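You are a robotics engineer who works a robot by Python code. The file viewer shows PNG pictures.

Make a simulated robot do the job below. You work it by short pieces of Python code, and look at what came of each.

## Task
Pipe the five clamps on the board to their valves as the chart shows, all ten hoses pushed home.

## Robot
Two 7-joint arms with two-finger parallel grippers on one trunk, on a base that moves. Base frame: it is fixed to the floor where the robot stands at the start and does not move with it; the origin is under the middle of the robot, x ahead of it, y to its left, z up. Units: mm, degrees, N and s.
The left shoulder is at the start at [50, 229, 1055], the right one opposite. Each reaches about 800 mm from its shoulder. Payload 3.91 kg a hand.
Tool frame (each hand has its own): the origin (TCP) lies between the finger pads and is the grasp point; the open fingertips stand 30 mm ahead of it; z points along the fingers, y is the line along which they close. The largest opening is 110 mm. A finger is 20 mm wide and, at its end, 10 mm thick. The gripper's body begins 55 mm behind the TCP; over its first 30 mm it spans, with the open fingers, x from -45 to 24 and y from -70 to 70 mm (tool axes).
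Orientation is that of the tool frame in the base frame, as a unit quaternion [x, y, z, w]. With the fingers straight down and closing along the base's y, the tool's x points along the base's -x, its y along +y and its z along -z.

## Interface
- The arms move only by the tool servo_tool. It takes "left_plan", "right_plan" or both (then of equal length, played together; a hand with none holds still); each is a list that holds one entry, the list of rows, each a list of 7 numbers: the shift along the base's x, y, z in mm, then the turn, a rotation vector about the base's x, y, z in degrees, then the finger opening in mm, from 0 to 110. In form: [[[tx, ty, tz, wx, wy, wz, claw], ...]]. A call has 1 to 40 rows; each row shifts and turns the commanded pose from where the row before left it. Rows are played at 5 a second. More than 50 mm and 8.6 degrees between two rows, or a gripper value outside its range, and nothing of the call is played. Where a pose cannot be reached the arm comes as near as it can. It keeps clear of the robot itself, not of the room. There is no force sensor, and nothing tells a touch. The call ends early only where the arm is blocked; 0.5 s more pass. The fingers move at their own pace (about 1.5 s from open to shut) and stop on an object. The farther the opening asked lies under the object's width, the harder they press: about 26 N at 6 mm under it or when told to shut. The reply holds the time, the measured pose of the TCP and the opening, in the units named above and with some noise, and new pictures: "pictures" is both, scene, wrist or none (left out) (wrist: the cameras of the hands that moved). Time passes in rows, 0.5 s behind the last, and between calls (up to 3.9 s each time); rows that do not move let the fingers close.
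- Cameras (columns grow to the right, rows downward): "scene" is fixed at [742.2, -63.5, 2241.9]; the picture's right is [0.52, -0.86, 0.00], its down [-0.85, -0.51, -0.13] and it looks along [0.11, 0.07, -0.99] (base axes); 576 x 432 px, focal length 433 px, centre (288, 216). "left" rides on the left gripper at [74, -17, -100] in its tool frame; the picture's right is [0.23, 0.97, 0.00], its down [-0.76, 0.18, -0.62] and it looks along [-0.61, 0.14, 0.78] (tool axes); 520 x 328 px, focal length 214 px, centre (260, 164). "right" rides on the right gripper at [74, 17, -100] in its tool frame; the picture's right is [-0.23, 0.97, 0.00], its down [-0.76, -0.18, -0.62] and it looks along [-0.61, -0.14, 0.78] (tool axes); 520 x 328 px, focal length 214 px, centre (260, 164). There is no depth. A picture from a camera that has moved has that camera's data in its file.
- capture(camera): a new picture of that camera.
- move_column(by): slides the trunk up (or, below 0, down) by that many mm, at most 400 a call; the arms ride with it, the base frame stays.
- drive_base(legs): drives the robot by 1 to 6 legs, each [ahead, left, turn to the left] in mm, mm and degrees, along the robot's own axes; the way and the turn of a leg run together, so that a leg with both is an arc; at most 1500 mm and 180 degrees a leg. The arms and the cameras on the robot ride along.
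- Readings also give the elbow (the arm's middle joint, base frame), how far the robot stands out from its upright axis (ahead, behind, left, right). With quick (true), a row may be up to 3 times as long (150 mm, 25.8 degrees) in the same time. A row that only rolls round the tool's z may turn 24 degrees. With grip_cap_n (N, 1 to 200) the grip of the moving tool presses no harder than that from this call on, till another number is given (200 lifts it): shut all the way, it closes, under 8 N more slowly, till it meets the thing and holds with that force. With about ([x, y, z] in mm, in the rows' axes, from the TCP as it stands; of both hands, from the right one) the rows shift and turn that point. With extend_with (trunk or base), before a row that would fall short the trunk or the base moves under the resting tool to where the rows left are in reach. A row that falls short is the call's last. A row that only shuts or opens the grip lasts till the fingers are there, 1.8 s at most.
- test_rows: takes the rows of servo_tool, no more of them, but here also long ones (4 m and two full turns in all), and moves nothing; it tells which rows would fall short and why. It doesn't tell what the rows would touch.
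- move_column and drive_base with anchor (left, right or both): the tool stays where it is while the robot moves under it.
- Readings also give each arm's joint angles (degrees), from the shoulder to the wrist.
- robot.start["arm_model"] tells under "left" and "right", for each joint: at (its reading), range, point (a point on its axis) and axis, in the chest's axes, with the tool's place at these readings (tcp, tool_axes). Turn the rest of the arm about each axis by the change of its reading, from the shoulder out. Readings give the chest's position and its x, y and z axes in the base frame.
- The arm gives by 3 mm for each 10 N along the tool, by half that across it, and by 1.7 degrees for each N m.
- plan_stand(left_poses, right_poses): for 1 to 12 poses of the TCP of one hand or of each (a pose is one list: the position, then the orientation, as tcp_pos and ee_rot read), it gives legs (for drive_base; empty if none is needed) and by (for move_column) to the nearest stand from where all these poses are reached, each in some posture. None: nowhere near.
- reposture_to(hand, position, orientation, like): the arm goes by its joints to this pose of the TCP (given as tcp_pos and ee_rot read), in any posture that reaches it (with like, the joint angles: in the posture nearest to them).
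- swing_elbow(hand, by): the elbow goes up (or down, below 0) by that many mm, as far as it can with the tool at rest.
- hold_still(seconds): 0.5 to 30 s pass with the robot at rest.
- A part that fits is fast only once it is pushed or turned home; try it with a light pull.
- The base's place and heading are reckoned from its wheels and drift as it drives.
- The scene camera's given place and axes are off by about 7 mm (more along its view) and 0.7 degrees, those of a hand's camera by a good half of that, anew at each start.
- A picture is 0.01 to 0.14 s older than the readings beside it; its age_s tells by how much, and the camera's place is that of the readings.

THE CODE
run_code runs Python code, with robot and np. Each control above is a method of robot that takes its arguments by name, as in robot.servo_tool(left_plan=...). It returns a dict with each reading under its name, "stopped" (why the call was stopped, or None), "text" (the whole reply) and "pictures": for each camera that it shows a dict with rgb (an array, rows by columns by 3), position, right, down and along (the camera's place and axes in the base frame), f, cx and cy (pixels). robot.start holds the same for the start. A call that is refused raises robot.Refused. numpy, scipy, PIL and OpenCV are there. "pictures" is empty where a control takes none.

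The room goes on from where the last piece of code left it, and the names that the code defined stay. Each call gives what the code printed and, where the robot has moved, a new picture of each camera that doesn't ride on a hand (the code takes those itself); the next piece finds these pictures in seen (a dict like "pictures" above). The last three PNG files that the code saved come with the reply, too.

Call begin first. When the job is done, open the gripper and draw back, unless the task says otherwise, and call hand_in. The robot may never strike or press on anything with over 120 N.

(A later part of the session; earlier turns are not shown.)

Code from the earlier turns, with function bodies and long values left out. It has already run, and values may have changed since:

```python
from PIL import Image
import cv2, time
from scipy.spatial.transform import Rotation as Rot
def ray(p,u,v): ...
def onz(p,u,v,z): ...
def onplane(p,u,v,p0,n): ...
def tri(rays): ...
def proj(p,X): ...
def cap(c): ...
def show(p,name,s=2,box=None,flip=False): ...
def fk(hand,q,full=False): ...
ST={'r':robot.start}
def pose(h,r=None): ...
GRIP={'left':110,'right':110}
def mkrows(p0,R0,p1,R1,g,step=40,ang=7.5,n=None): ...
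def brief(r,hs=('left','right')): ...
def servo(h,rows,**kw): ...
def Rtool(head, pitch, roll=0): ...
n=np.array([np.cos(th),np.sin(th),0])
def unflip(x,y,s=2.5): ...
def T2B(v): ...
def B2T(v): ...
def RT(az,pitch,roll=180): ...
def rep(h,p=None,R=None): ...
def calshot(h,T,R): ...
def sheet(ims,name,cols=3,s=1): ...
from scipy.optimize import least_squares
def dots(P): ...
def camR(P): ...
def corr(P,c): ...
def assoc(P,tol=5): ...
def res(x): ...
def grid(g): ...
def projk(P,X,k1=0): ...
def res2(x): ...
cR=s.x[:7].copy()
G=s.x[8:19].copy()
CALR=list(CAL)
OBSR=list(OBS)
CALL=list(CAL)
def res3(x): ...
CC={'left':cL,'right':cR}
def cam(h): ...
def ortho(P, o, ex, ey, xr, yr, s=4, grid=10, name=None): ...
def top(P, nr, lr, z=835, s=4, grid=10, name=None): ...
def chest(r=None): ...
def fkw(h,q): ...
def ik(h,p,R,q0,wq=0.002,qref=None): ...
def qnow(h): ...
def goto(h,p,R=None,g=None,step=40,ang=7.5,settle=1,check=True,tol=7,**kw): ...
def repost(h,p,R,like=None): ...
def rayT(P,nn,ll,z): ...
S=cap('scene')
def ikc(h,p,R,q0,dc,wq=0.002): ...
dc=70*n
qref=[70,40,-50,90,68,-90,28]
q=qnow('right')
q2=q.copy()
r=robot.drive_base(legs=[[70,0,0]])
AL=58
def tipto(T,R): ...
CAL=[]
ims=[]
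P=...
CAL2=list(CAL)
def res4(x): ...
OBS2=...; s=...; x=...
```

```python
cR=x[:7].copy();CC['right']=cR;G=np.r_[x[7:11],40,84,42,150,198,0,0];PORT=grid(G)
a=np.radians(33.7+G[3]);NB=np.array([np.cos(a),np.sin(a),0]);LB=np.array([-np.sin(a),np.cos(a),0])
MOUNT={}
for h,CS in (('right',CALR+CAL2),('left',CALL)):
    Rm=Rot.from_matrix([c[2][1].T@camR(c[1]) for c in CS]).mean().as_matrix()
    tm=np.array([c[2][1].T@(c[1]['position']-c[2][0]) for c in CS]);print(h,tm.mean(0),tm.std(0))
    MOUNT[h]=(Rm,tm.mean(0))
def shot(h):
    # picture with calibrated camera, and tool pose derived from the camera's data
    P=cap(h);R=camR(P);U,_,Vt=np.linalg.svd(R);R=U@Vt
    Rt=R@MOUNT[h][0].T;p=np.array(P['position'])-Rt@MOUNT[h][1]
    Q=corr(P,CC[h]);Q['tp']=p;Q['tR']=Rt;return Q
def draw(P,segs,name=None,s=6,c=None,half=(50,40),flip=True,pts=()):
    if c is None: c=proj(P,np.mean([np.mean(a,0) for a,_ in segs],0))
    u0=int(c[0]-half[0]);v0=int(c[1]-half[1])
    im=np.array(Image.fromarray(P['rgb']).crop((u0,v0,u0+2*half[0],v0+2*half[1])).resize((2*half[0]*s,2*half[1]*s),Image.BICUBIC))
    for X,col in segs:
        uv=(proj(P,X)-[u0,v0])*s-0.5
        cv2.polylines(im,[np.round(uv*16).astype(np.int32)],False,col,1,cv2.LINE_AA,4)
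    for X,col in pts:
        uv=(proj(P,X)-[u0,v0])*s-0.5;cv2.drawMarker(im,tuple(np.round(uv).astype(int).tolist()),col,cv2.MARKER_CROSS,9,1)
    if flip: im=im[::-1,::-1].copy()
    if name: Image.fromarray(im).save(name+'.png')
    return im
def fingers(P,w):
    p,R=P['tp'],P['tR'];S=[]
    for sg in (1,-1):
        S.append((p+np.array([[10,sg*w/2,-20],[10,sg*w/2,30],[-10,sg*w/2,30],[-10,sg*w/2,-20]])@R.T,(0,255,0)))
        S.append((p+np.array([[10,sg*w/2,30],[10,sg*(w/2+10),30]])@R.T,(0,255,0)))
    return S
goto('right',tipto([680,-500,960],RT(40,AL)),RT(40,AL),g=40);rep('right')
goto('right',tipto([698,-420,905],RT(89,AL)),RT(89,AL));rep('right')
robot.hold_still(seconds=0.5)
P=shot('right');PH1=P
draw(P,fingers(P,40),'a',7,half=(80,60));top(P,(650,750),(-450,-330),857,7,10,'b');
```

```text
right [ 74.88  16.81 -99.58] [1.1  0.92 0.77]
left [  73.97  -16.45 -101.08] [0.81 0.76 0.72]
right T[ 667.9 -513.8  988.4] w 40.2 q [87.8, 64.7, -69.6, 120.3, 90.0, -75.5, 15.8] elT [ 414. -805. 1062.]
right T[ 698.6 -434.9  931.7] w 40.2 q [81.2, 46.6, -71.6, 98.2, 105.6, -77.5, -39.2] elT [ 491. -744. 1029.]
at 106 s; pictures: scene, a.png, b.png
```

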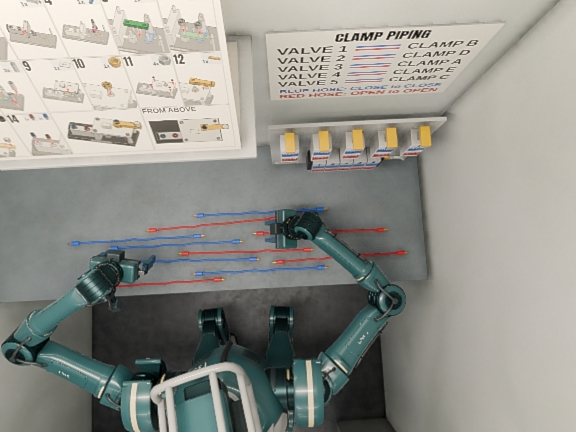

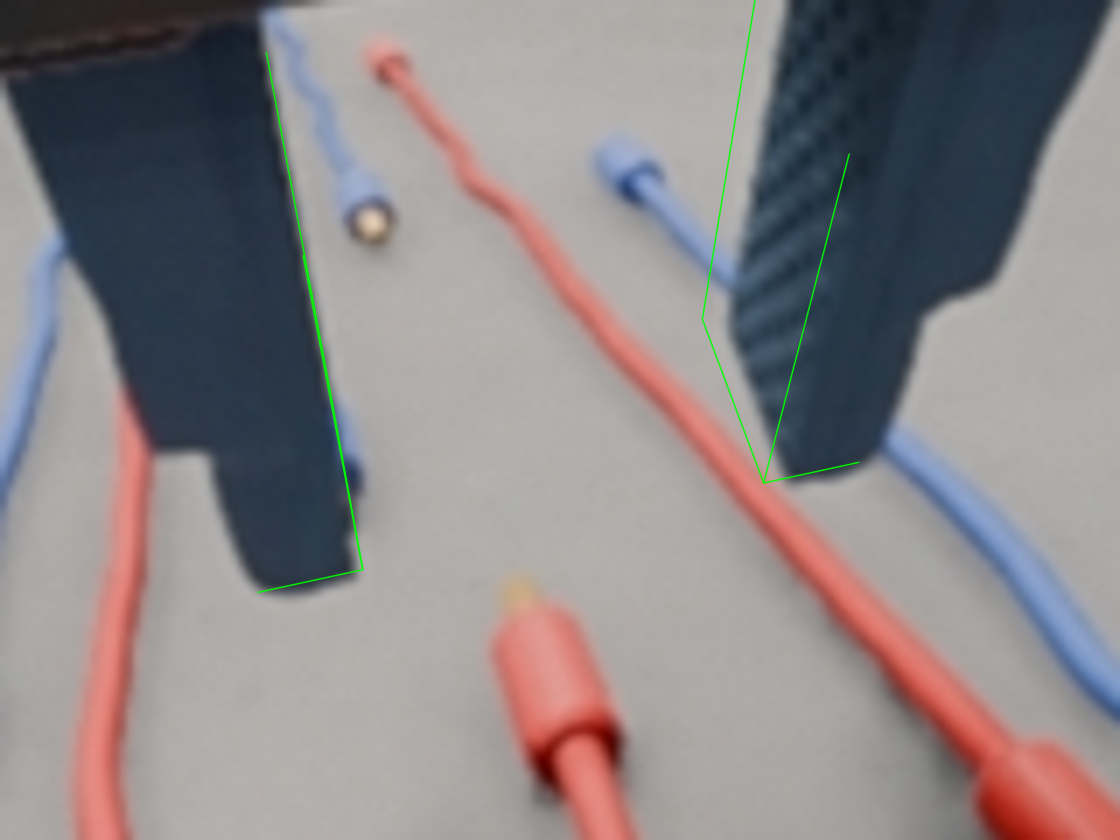

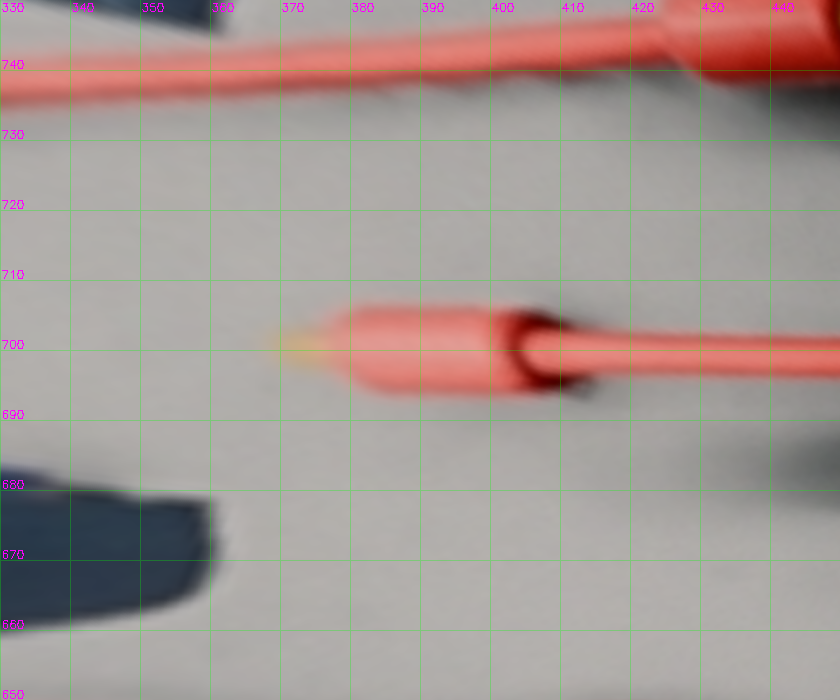

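```python
def pnp(Q,o,D):
    s=least_squares(lambda v:(proj(corr(Q,v),[D[k] for k in o])-np.array(list(o.values()))).ravel(),np.zeros(6));return corr(Q,s.x),s
def fromtool(P,pr,h='right'):
    Q=dict(P);Q['position']=pr[0]+pr[1]@MOUNT[h][1];Q['right'],Q['down'],Q['along']=(pr[1]@MOUNT[h][0]).T;return Q
for mode in (0,1,2):
    def mk(c):
        if mode==0: return c[1]
        Q=fromtool(c[1],c[2])
        if mode==2:
            for k in ('position','right','down','along'): Q[k]=(Q[k]+c[1][k])/2
        return Q
    def rr(x):
        r=[]
        for CS,OS,g in ((CALR,OBSR,x[7:11]),(CAL2,OBS2,x[11:15])):
            D=grid(np.r_[g,40,84,42,150,198,0,0])
            for c,o in zip(CS,OS):
                r+=list((proj(corr(mk(c),x[:7]),[D[k] for k in o])-np.array(list(o.values()))).ravel())
        return np.array(r)
    s=least_squares(rr,np.r_[cR,G[:4],G[:4]]);print(mode,s.x,np.sqrt(np.mean(s.fun**2)))
for c in CAL2:
    Q=fromtool(c[1],c[2]);print(B2T(Q['position']-c[1]['position']),B2T(np.degrees(Rot.from_matrix(camR(Q)@camR(c[1]).T).as_rotvec())))
for i in range(4):
    r=robot.hold_still(seconds=0.5);ST['r']=r;P=shot('right');print(B2T(P['tp']),B2T(pose('right')[0]))
```

```text
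0 [   1.75    3.36   -3.6     0.07    0.31    0.13    3.4   881.73 -663.4   924.08    0.87  882.73 -662.29  924.18    0.61] 0.4902257654722544
1 [   4.48    2.23   -3.7    -0.07    0.02    0.11    3.84  882.98 -661.81  924.32    0.54  882.64 -661.05  923.62    0.59] 0.6298002923488031
2 [   3.1     2.77   -3.6    -0.      0.17    0.12    3.58  882.35 -662.61  924.18    0.71  882.68 -661.68  923.89    0.6 ] 0.3670443404262216
[-0.88  1.52 -0.27] [-0.12 -0.03 -0.07]
[-0.56 -1.86 -1.05] [0.04 0.09 0.16]
[0.59 0.12 1.05] [-0.15  0.07  0.05]
[-0.62  0.31  0.76] [0.07 0.01 0.17]
[-1.05 -0.56 -0.51] [ 0.02 -0.05 -0.18]
[-1.58  0.49  0.27] [-0.09  0.06 -0.07]
[ 0.23 -0.67 -0.86] [-0.09 -0.01 -0.13]
[ 697.91 -435.16  931.36] [ 698.68 -434.95  931.5 ]
[ 697.93 -435.16  931.46] [ 698.76 -435.01  931.5 ]
[ 697.92 -435.16  931.46] [ 698.68 -434.95  931.5 ]
[ 697.91 -435.16  931.46] [ 698.68 -434.95  931.5 ]
at 108 s; pictures: scene
```

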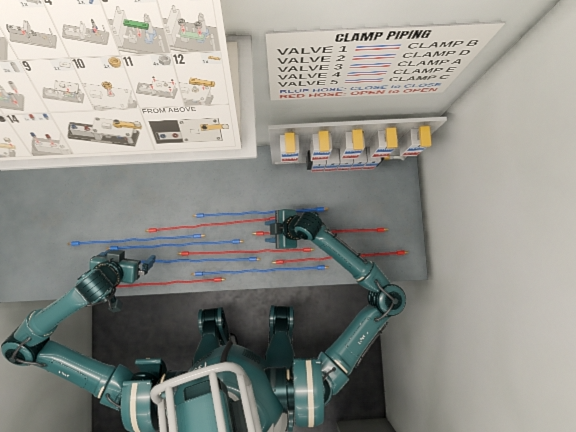

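```python
cR=s.x[:7].copy();CC['right']=cR;G=np.r_[s.x[11:15],40,84,42,150,198,0,0];PORT=grid(G)
a=np.radians(33.7+G[3]);NB=np.array([np.cos(a),np.sin(a),0]);LB=np.array([-np.sin(a),np.cos(a),0])
def shot(h):
    P=cap(h);R=camR(P);U,_,Vt=np.linalg.svd(R);R=U@Vt
    Rt=R@MOUNT[h][0].T;p=np.array(P['position'])-Rt@MOUNT[h][1]
    p2,R2=pose(h)
    p=(p+p2)/2;Rt=Rot.from_matrix([Rt,R2]).mean().as_matrix()
    Q=corr(fromtool(P,(p,Rt),h),CC[h]);Q['tp']=p;Q['tR']=Rt;Q['w']=ST['r'][h+'_width'];return Q
def hit_cyl(o,D,c,a,r,s0,s1):
    oc=o-c;oa=oc@a;Da=D@a;op=oc-oa*a;Dp=D-Da[:,None]*a
    A=(Dp*Dp).sum(1)+1e-12;B=Dp@op;C=op@op-r*r;disc=B*B-A*C;ok=disc>0;sq=np.sqrt(np.maximum(disc,0))
    t0=(-B-sq)/A;t1=(-B+sq)/A
    Da=np.where(np.abs(Da)<1e-9,1e-9,Da);u0=(s0-oa)/Da;u1=(s1-oa)/Da;lo=np.minimum(u0,u1);hi=np.maximum(u0,u1)
    t=np.maximum(t0,lo);ok&=t<np.minimum(t1,hi);capm=lo>t0
    N=np.where(capm[:,None],-np.sign(Da)[:,None]*a,(op+t[:,None]*Dp)/r)
    return np.where(ok,t,np.inf),N,capm
def hit_box(o,D,c,R,lo,hi):
    oo=R.T@(o-c);DD=D@R;DD=np.where(np.abs(DD)<1e-9,1e-9,DD)
    a=(np.array(lo)-oo)/DD;b=(np.array(hi)-oo)/DD;mn=np.minimum(a,b);t=mn.max(1);ok=t<np.maximum(a,b).min(1)
    return np.where(ok,t,np.inf),mn.argmax(1)
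BL,BR,SL,SR=24.5,6.5,13.0,3.0
class View:
    def __init__(s,P,c,a,blur=0.9,fing=None,marg=7,ss=3,srange=(-32,14),bg=None):
        s.P=P;s.ss=ss;s.blur=blur
        uv=proj(P,[c+a*t for t in np.linspace(*srange,12)]);dist=(c-P['position'])@P['along'];rad=BR*P['f']/dist+marg
        u0,v0=np.maximum(np.floor(uv.min(0)-rad-3).astype(int),0);u1,v1=np.minimum(np.ceil(uv.max(0)+rad+3).astype(int),[520,328])
        s.box=(u0,v0,u1,v1);s.I=P['rgb'][v0:v1,u0:u1].astype(np.float32);s.h,s.w=s.I.shape[:2]
        U,Vv=np.meshgrid(u0+(np.arange(s.w*ss)+.5)/ss,v0+(np.arange(s.h*ss)+.5)/ss)
        s.D=(P['along']+((U.ravel()-P['cx'])/P['f'])[:,None]*P['right']+((Vv.ravel()-P['cy'])/P['f'])[:,None]*P['down']);s.o=P['position']
        uu,vv=np.meshgrid(u0+np.arange(s.w)+.5,v0+np.arange(s.h)+.5)
        rads=[(BR if t<3 else SR+1)*P['f']/dist+marg for t in np.linspace(*srange,12)]
        s.m=np.any([np.hypot(uu-q[0],vv-q[1])<r_ for q,r_ in zip(uv,rads)],0)
        s.x=((U.ravel()-U.mean())/30).astype(np.float32);s.y=((Vv.ravel()-Vv.mean())/30).astype(np.float32)
        s.setf(fing);s.bg=bg
    def setf(s,fing):
        s.tf=np.full(len(s.D),np.inf);s.ff=np.zeros(len(s.D),int)
        if fing is not None:
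            p,R,w=fing
            for k,(y0,y1) in enumerate(((w/2,w/2+10),(-w/2-10,-w/2))):
                t,f=hit_box(s.o,s.D,p,R,[-10,y0,-45],[10,y1,30.5]);m=t<s.tf;s.tf=np.where(m,t,s.tf);s.ff=np.where(m,(f==1)*1+2*k,s.ff)
    def basis(s,c,a):
        tb,Nb,cb=hit_cyl(s.o,s.D,c,a,BR,-BL+0.3,-0.3);ts,Ns,cs=hit_cyl(s.o,s.D,c,a,SR,-1,SL-0.4);thh,Nh,_=hit_cyl(s.o,s.D,c,a,3.0,-70,-BL+1)
        T=np.stack([np.full(len(tb),1e6),tb,ts,thh,s.tf]);k=T.argmin(0)
        Rc=camR(s.P);e1=np.cross(a,s.o-c);e1/=np.linalg.norm(e1);e2=np.cross(e1,a)
        bg=k==0;side=(k==1)&~cb;N=np.where((k==3)[:,None],Nh,np.where((k==2)[:,None],Ns,Nb));n1=N@e1;n2=N@e2;pl=side|(k==3)
        L=[bg,bg*s.x,bg*s.y] if s.bg is None else [bg*b for b in s.bg(s)]
        L+=[pl,pl*n1,pl*n2,k==3,(k==1)&cb,k==2,(k==2)*n1,(k==2)*n2]+[(k==4)&(s.ff==j) for j in range(4)]
        B=np.stack(L,1).astype(np.float32).reshape(s.h,s.ss,s.w,s.ss,-1).mean((1,3))
        return cv2.GaussianBlur(B,(0,0),s.blur,borderType=cv2.BORDER_REPLICATE)
    def res(s,c,a,img=False):
        B=s.basis(c,a);A=B[s.m].astype(float);Y=s.I[s.m].astype(float)
        co=np.linalg.solve(A.T@A+1e-3*np.eye(A.shape[1]),A.T@Y)
        if img: return np.clip(B@co,0,255).astype(np.uint8)
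        E=A@co-Y;m=E.mean(1,keepdims=True)
        return ((E-0.6*m)/8).ravel()
def gn(f,x0,h,it=8,cmax=2.0):
    x=np.array(x0,float);h=np.array(h,float)
    cost=lambda r:np.sum(np.sqrt(1+r*r)-1)
    r=f(x)
    for i in range(it):
        J=np.stack([(f(x+np.eye(len(x))[j]*h[j])-f(x-np.eye(len(x))[j]*h[j]))/2 for j in range(len(x))],1)
        w=1/np.sqrt(1+r*r);d=-np.linalg.solve((J.T*w)@J+1e-6*np.eye(len(x)),(J.T*w)@r)*h
        best=None
        for sc in (2.5,1,0.4):
            r2=f(x+d*sc)
            if cost(r2)<cost(r if best is None else best[1]): best=(x+d*sc,r2)
        if best is None: break
        mv=np.abs((best[0]-x)/h).max();x,r=best
        if mv<0.1: break
    return x,cost(r)/len(r)
def adir(az,el=0):
    az=np.radians(az);el=np.radians(el);return T2B([np.cos(az)*np.cos(el),np.sin(az)*np.cos(el),np.sin(el)])
def plugsegs(P,c,a,col=(0,255,0)):
    e1=np.cross(a,P['position']-c);e1/=np.linalg.norm(e1);e2=np.cross(e1,a);t=np.linspace(0,2*np.pi,25)[:,None];ci=np.cos(t)*e1+np.sin(t)*e2
    S=[(c+ci*BR,col),(c-a*BL+ci*BR,col),(c+a*SL+ci*SR,col)]
    for sg in (1,-1): S+=[(np.array([c+sg*e1*BR,c-a*BL+sg*e1*BR]),col),(np.array([c+sg*e1*SR,c+a*SL+sg*e1*SR]),col)]
    return S
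ZP=856.8
def fit_table(P,nn,ll,az,z=ZP,el=0):
    x=np.array([nn,ll,az],float)
    for marg,bl in ((11,2.0),(5,0.9)):
        v=View(P,T2B([x[0],x[1],z]),adir(x[2],el),bl,marg=marg,srange=(-36,14))
        x,c=gn(lambda x:v.res(T2B([x[0],x[1],z]),adir(x[2],el)),x,[.4,.5,1.2])
    return x,c,v
t0=time.time();P=shot('right')
x,c,v=fit_table(P,699,-382,90);print(x,c,time.time()-t0)
c_,a_=T2B([x[0],x[1],ZP]),adir(x[2])
im1=draw(P,plugsegs(P,c_,a_),None,8,half=(35,35));im2=draw(P,fingers(P,40),None,4,half=(70,70))
sheet([im1,im2],'a',2)
```

```text
[ 699.98 -383.57   89.2 ] 0.16124584461327593 2.108137845993042
at 108 s; pictures: a.png
```

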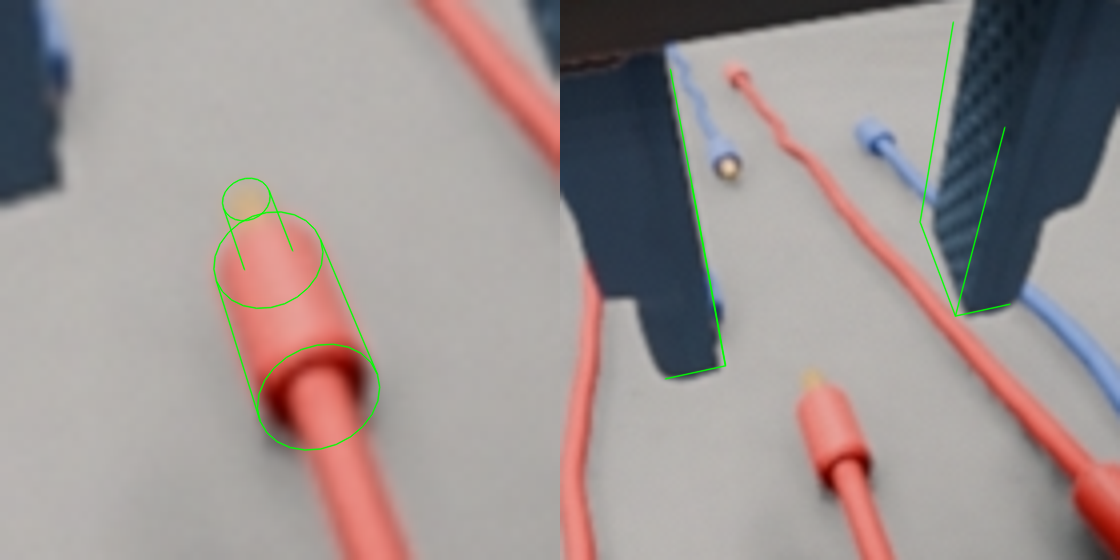

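```python
def relmove(h,p0,R0,p1,R1,g=None,step=40,ang=7.5,settle=1,**kw):
    if g is None: g=GRIP[h]
    GRIP[h]=g
    rows=mkrows(p0,R0,p1,R1,g,step,ang)+[[0,0,0,0,0,0,float(g)]]*settle
    r=servo(h,rows,**kw)
    if r['stopped']: raise RuntimeError('STOPPED '+str(r['stopped']))
    if 'out of reach' in r['text']: raise RuntimeError(r['text'])
    return r
def shift(h,d,g=None,step=40,settle=1,**kw): return relmove(h,np.zeros(3),np.eye(3),np.array(d,float),np.eye(3),g,step,settle=settle,**kw)
def grip(h,g,nrows=2,**kw):
    GRIP[h]=g;return servo(h,[[0,0,0,0,0,0,float(g)]]*nrows,**kw)
ZT=850.3
def grasp_pose(nn,ll,az,low=ZT+0.8,back=20.0,al=None):
    R=RT(az,AL if al is None else al);corner=T2B([nn,ll,low])-adir(az)*back
    return corner-R@np.array([10,0,30.]),R
p,R=grasp_pose(*x)
relmove('right',P['tp'],P['tR'],p+[0,0,14],R,g=32)
P=shot('right');x,c,v=fit_table(P,*x);print(x,c,B2T(P['tp']-p))
p,R=grasp_pose(*x)
relmove('right',P['tp'],P['tR'],p,R,step=7)
P=shot('right');print(B2T(P['tp']-p),B2T(np.degrees(Rot.from_matrix(P['tR']@R.T).as_rotvec())));rep('right')
c_,a_=T2B([x[0],x[1],ZP]),adir(x[2])
draw(P,plugsegs(P,c_,a_)+fingers(P,32),'a',7,half=(60,50));
```

```text
[ 699.51 -382.88   89.31] 0.26652000973499534 [-0.76 -0.6  13.81]
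[ 0.69 -0.91 -0.07] [-0.01 -0.07 -0.05]
right T[ 700.2 -410.7  881.7] w 32.3 q [76.2, 43.6, -73.8, 97.8, 100.6, -72.4, -39.3] elT [ 500. -734. 1006.]
at 110 s; pictures: scene, a.png
```

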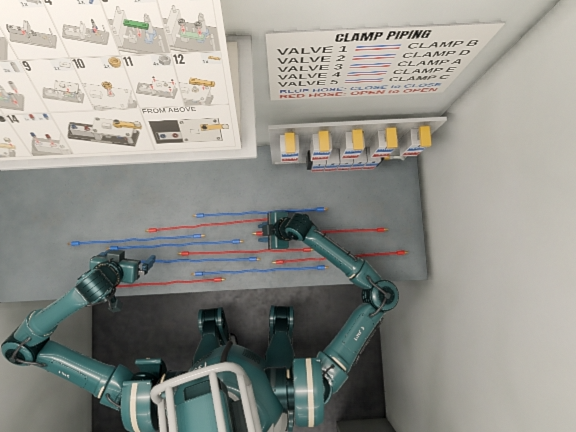

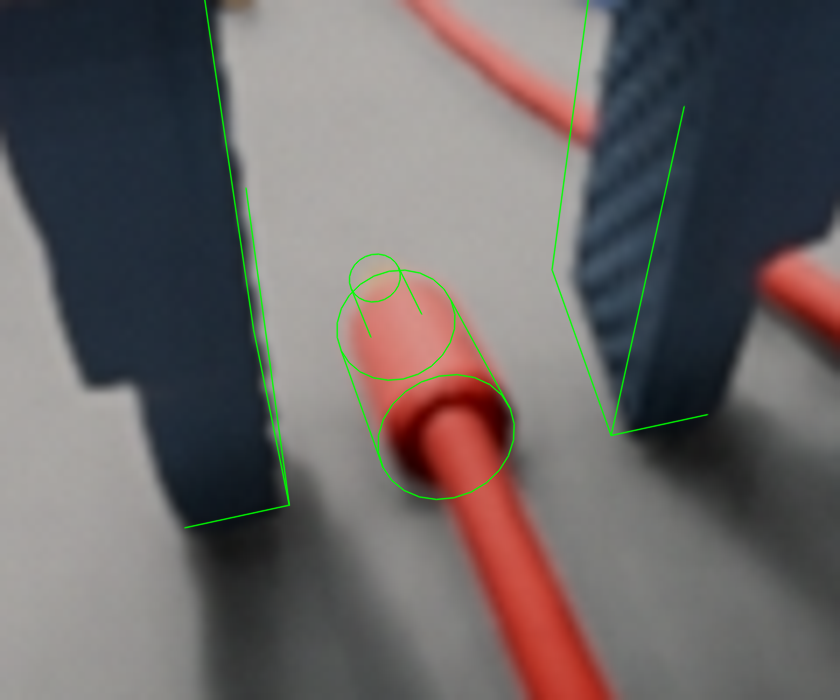

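```python
grip('right',0,2);rep('right')
P=shot('right');PG=P
im1=draw(P,plugsegs(P,c_,a_),None,7,half=(40,40))
shift('right',[0,0,60],step=20);rep('right')
P=shot('right')
ct=PG['tR'].T@(c_-PG['tp']);at=PG['tR'].T@a_;print(ct,at)
im2=draw(P,plugsegs(P,P['tp']+P['tR']@ct,P['tR']@at),None,7,half=(40,40))
sheet([im1,im2],'a',2)
goto('left',T2B([590,-230,975]),RT(-50,40));rep('left')
show(shot('left'),'b',2.5,flip=True)
```

```text
right T[ 700.2 -410.8  881.6] w 11.6 q [76.2, 43.6, -73.8, 97.8, 100.6, -72.3, -39.3] elT [ 500. -734. 1006.]
right T[ 701.  -408.5  940.9] w 11.6 q [81.8, 42.6, -71.0, 97.3, 104.3, -78.0, -36.3] elT [ 507. -729. 1034.]
[-10.97   0.8   36.16] [-0.85  0.    0.53]
left T[ 588.6 -229.2  973.7] w 109.9 q [86.9, 57.9, -77.8, 143.2, -115.5, 57.8, -136.2] elT [ 454.  176. 1059.]
at 114 s; pictures: scene, a.png, b.png
```

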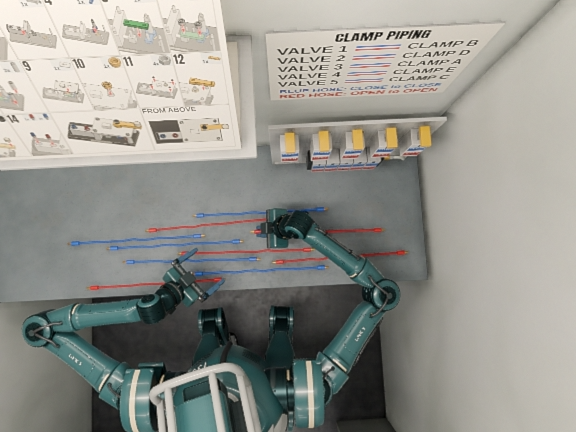

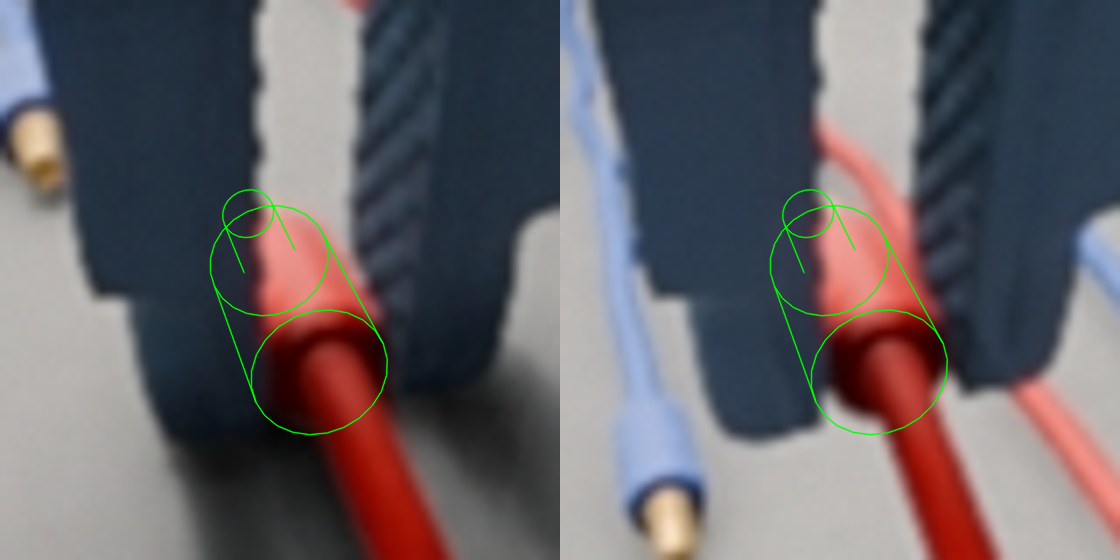

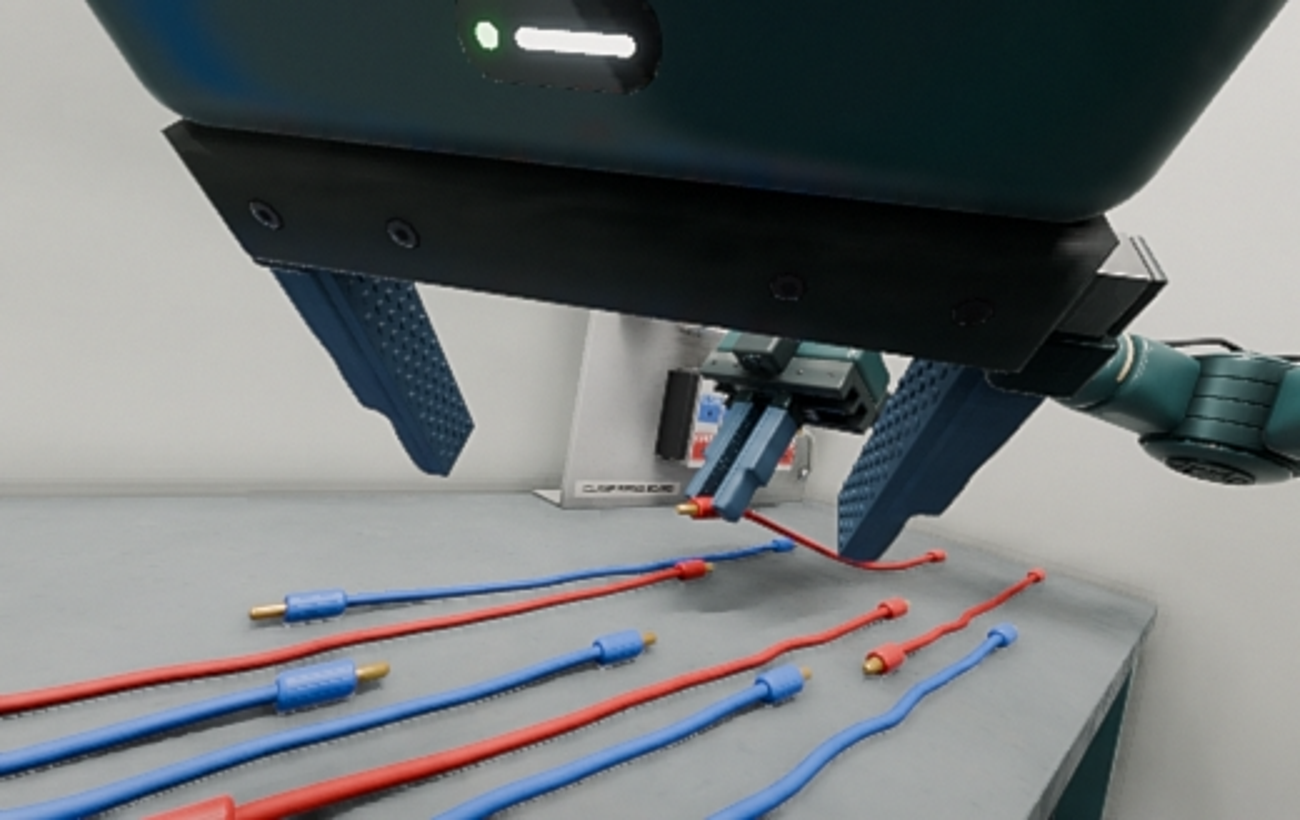

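```python
goto('right',tipto([690,-560,1180],RT(85,AL)),RT(85,AL));rep('right')
goto('right',tipto([700,-600,1190],RT(0,AL)),RT(0,AL),ang=6);rep('right')
goto('left',T2B([640,-330,1130]),RT(-70,35));rep('left')
robot.hold_still(seconds=1)
PL=shot('left');show(PL,'b',2.5,flip=True)
```

```text
right T[ 687.6 -578.6 1203.8] w 11.6 q [117.0, 46.1, -71.4, 64.8, 123.5, -113.1, -45.6] elT [ 467. -746. 1166.]
right T[ 683.6 -598.8 1218.3] w 11.6 q [130.5, 52.2, -82.6, 90.8, 95.3, -103.9, 39.3] elT [ 421. -766. 1190.]
left T[ 643.  -331.1 1129.9] w 109.9 q [100.6, 34.1, -66.5, 109.7, -81.8, 59.7, -167.1] elT [ 535.   81. 1110.]
at 122 s; pictures: scene, b.png
```

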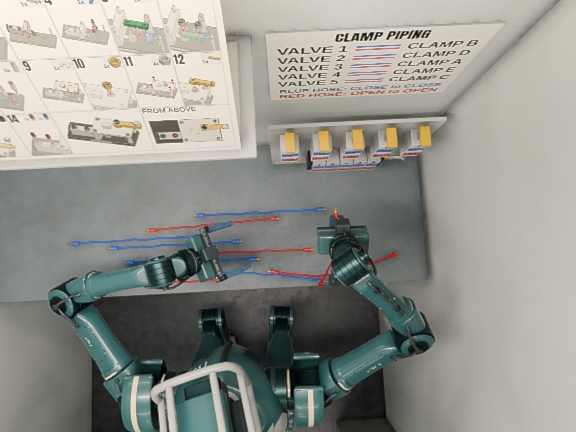

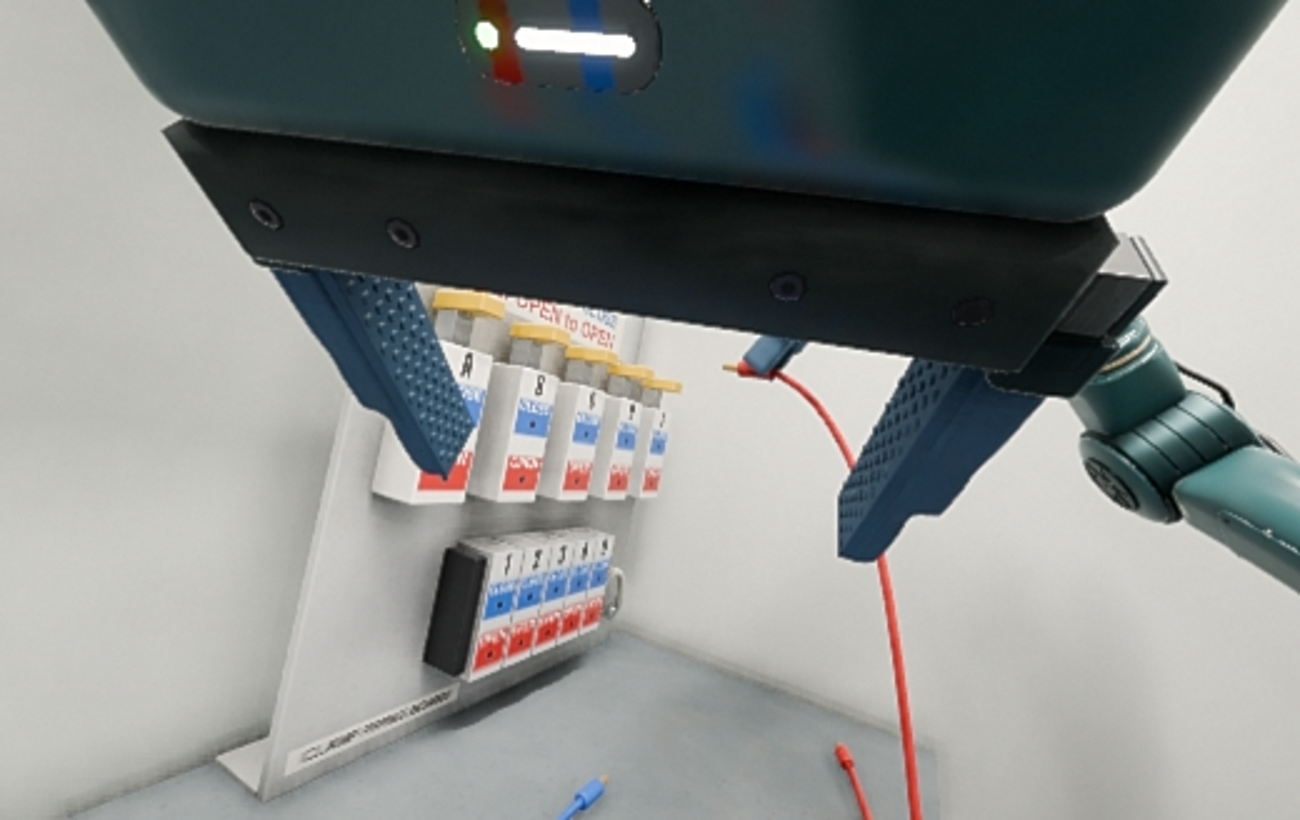

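```python
def scene():
    S=cap('scene');S=dict(S);S['position']=S['position']+T2B([-14,-20,0]);return S
S=scene();top(S,(440,940),(-940,260),857,1.25,50,'a')
goto('left',T2B([600,-330,1010]),RT(-72,45));rep('left')
PL=shot('left');show(PL,'b',2.5,flip=True)
```

```text
left T[ 596.9 -328.  1010.5] w 109.9 q [94.7, 36.5, -75.9, 123.3, -91.4, 58.8, -160.7] elT [ 533.   92. 1082.]
at 124 s; pictures: scene, a.png, b.png
```

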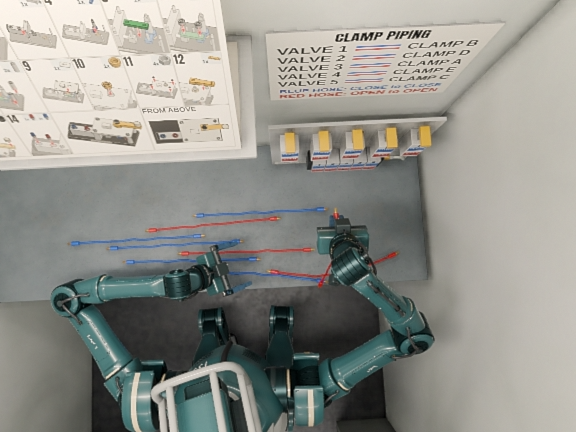

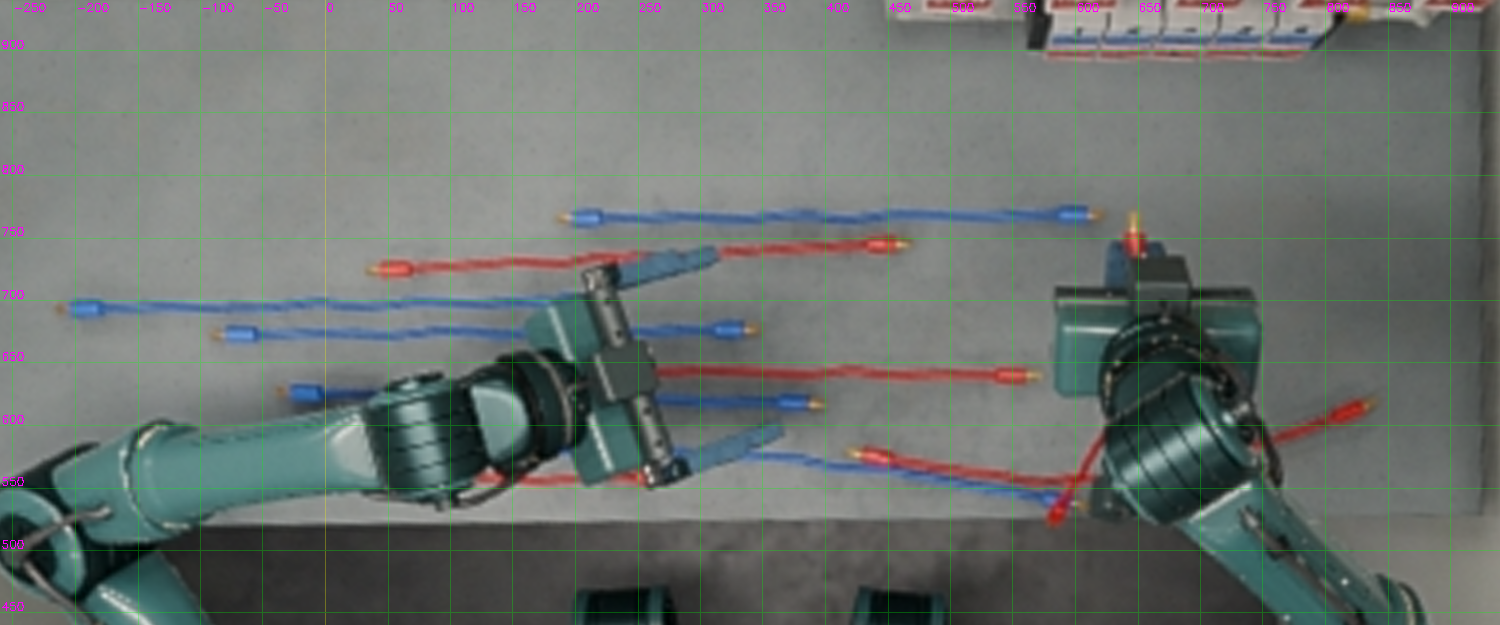

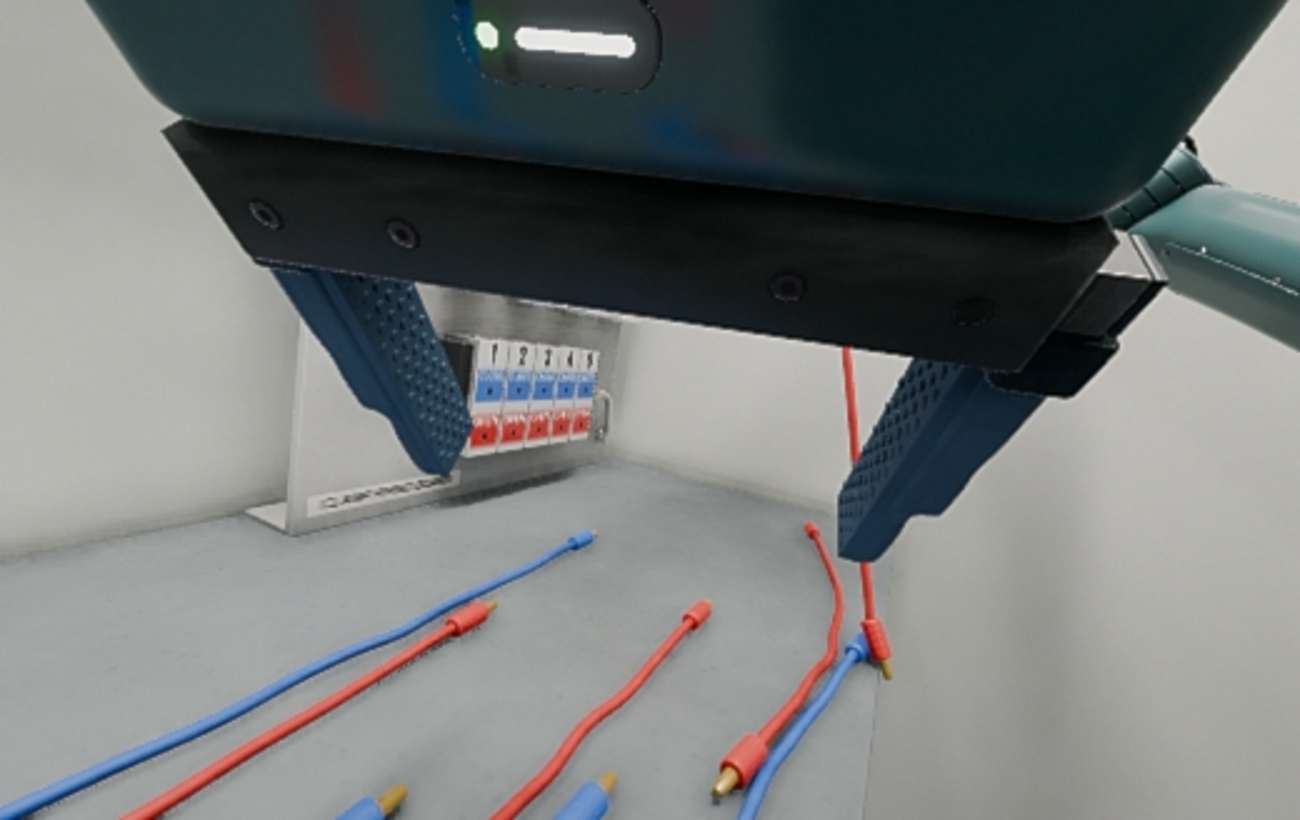

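```python
def uf(x,y,s=2.5): return (520-x/s,328-y/s)
for uv in [(612,457),(760,502),(885,560),(877,700),(866,815)]: print(uv,B2T(onz(PL,*uf(*uv),ZT)))
r=robot.move_column(by=120);ST['r']=r;rep('right');rep('left');print(B2T(chest()[0]),r['stands out'])
goto('right',tipto([660,-760,1290],RT(15,AL)),RT(15,AL),step=25);rep('right')
robot.hold_still(seconds=1.5)
PL=shot('left');show(PL,'b',2,flip=True)
```

```text
(612, 457) [ 937.39 -929.28  850.3 ]
(760, 502) [ 690.18 -897.73  850.3 ]
(885, 560) [ 532.45 -801.81  850.3 ]
(877, 700) [ 523.6 -534.4  850.3]
(866, 815) [ 522.29 -443.8   850.3 ]
right T[ 685.1 -599.  1337.9] w 11.6 q [131.1, 52.2, -83.3, 90.6, 95.7, -103.6, 39.1] elT [ 416. -767. 1311.]
left T[ 598.2 -327.  1129.8] w 109.9 q [94.3, 36.5, -76.0, 123.3, -91.8, 58.7, -160.7] elT [ 535.   95. 1198.]
[ 220.14 -301.99 1173.4 ] [492.0, 295.0, 462.0, 527.0]
right T[ 643.1 -763.  1313.3] w 11.6 q [128.9, 72.1, -79.5, 82.7, 98.3, -106.7, 0.0] elT [ 352. -823. 1248.]
at 130 s; pictures: scene, b.png
```

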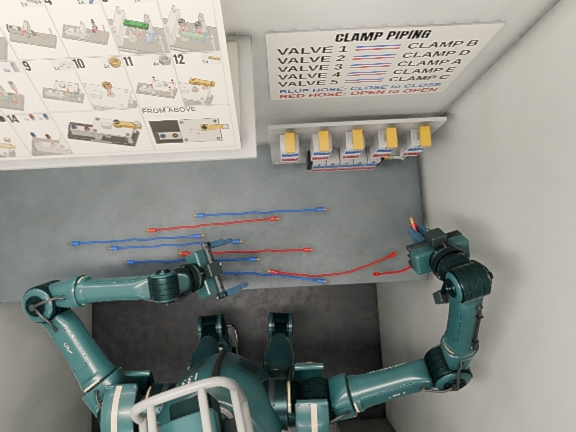

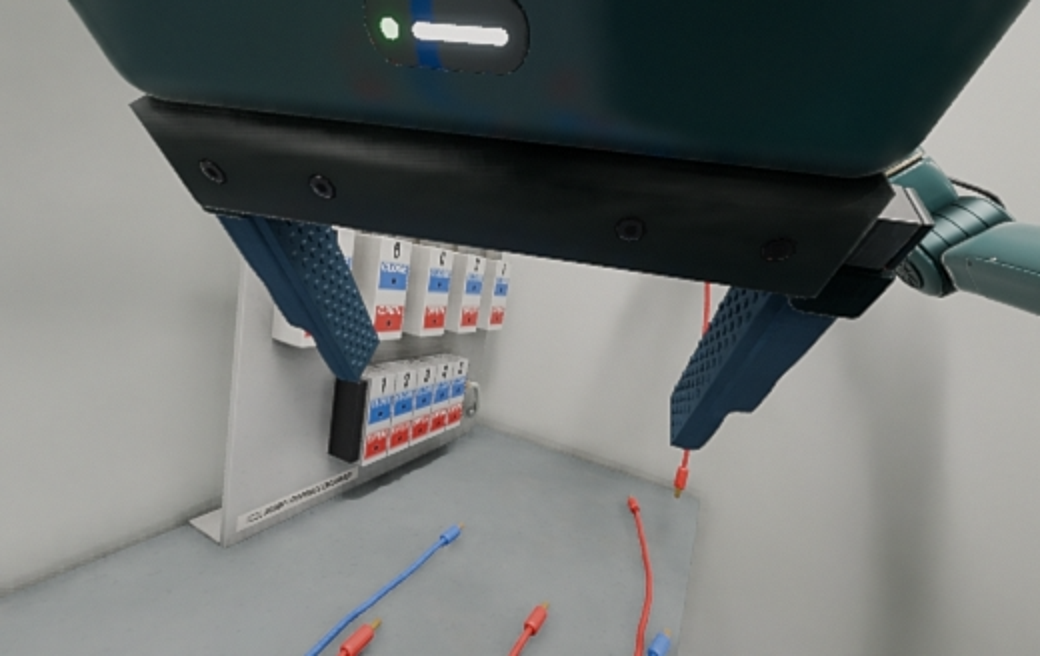

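```python
S=scene();show(S,'a',6,(350,215,450,305))
x_,e=tri([ray(PL,*uf(679,497,2)),ray(S,372,274.5)]);print('tail',B2T(x_),e)
for uv in [(480,425),(600,466),(699,497),(686,640)]: print(uv,B2T(onz(PL,*uf(*uv,2),ZT)))
```

```text
tail [ 553.22 -737.81  922.49] [0.20539158480147915, 0.20539158480131417]
(480, 425) [ 936.21 -920.44  850.3 ]
(600, 466) [ 690.4  -920.55  850.3 ]
(699, 497) [ 530.69 -931.22  850.3 ]
(686, 640) [ 519.9  -611.38  850.3 ]
at 133 s; pictures: a.png
```

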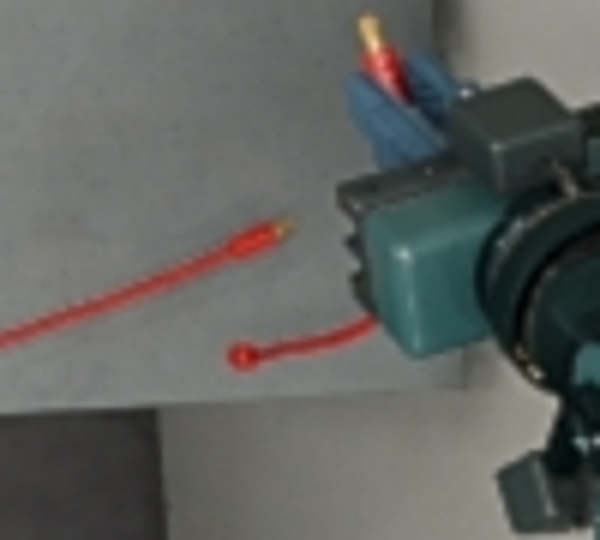

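```python
def path(h,wps,step=30,ang=6,settle=2,check=True):
    p0,R0=pose(h);rows=[]
    for p,R in wps:
        rows+=mkrows(p0,R0,p,R,GRIP[h],step,ang);p0,R0=p,R
    rows+=[[0,0,0,0,0,0,float(GRIP[h])]]*settle
    while rows:
        if check:
            t=robot.test_rows(**{h+'_plan':[rows[:40]]})['text']
            if 'every row is in reach' not in t: raise RuntimeError(t)
        r=servo(h,rows[:40]);rows=rows[40:]
        if r['stopped']: raise RuntimeError('STOPPED '+str(r['stopped']))
        if 'out of reach' in r['text']: raise RuntimeError(r['text'])
    rep(h,p0,R0)
def WP(nn,ll,z,az,al=None):
    R=RT(az,AL if al is None else al);return tipto([nn,ll,z],R),R
path('right',[WP(605,-790,1270,12)],step=20,settle=5)
path('right',[WP(605,-790,1150,12),WP(720,-790,1080,8),WP(800,-775,990,4),WP(825,-742,927,0.6)],step=25)
PL=shot('left');show(PL,'b',2,flip=True)
```

```text
right T[ 590.6 -795.  1297.8] w 11.6 q [129.9, 81.8, -76.8, 90.0, 98.5, -110.5, 0.6] elT [ 310. -834. 1218.] err [ 1.1 -1.7  2.4] rot [ 0.2 -0.   0.1]
right T[ 807.6 -741.5  950.6] w 11.6 q [96.6, 63.3, -110.6, 80.6, 84.4, -45.6, 20.9] elT [ 420. -803. 1184.] err [-1.5  0.7 -1.8] rot [ 0.2  0.1 -0.1]
at 139 s; pictures: scene, b.png
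```

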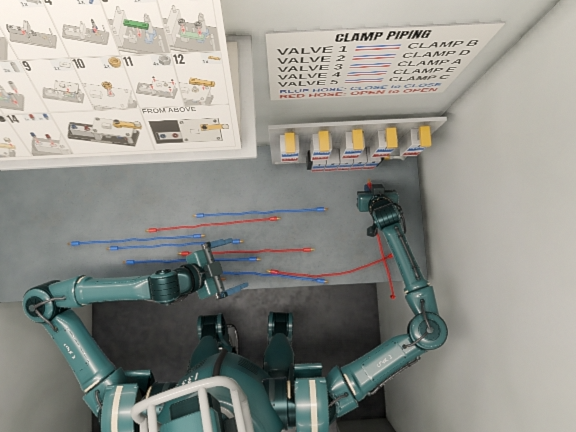

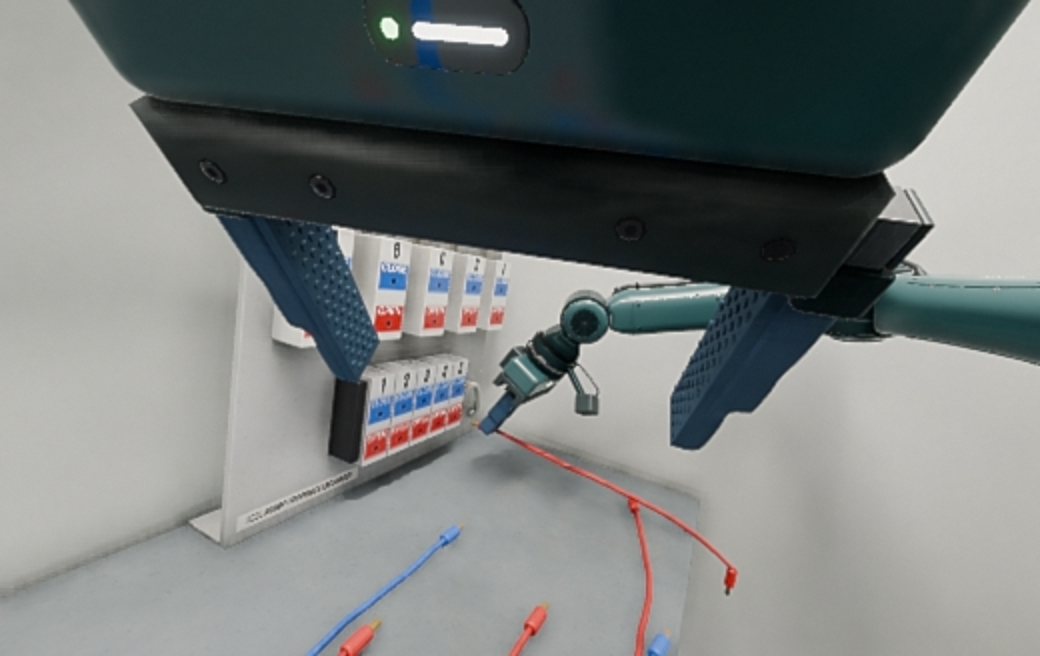

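```python
GRIP['left']=0
for T,R in [([790,-560,1000],RT(-72,20,165)),([780,-590,1000],RT(-70,20,165)),([760,-600,1000],RT(-62,20,165))]:
    q,e=ik('left',T2B(T),R,qnow('left'));print(q.round(0),e)
path('left',[(T2B([700,-430,1060]),RT(-68,30,170)),(T2B([780,-580,1005]),RT(-68,22,165))])
robot.hold_still(seconds=0.5)
PL=shot('left');PR=shot('right');show(PL,'b',2.5,flip=True);show(PR,'a',2.5,flip=True)
```

```text
[  80.   -7.  -96.   57.  -90.   11. -172.] 16.604119022837995
[  79.  -13.  -96.   51.  -90.   11. -172.] 10.432237491923125
[  68.  -14.  -77.   56. -132.   23. -150.] 0.00025728626759671374
left T[ 780.2 -578.5 1003.9] w 0.1 q [97.6, -19.0, -131.7, 51.1, -114.3, -10.2, -107.7] elT [ 558. -192. 1203.] err [ 0.2  1.5 -1.1] rot [-0.1  0.2  0.1]
at 144 s; pictures: scene, b.png, a.png
```

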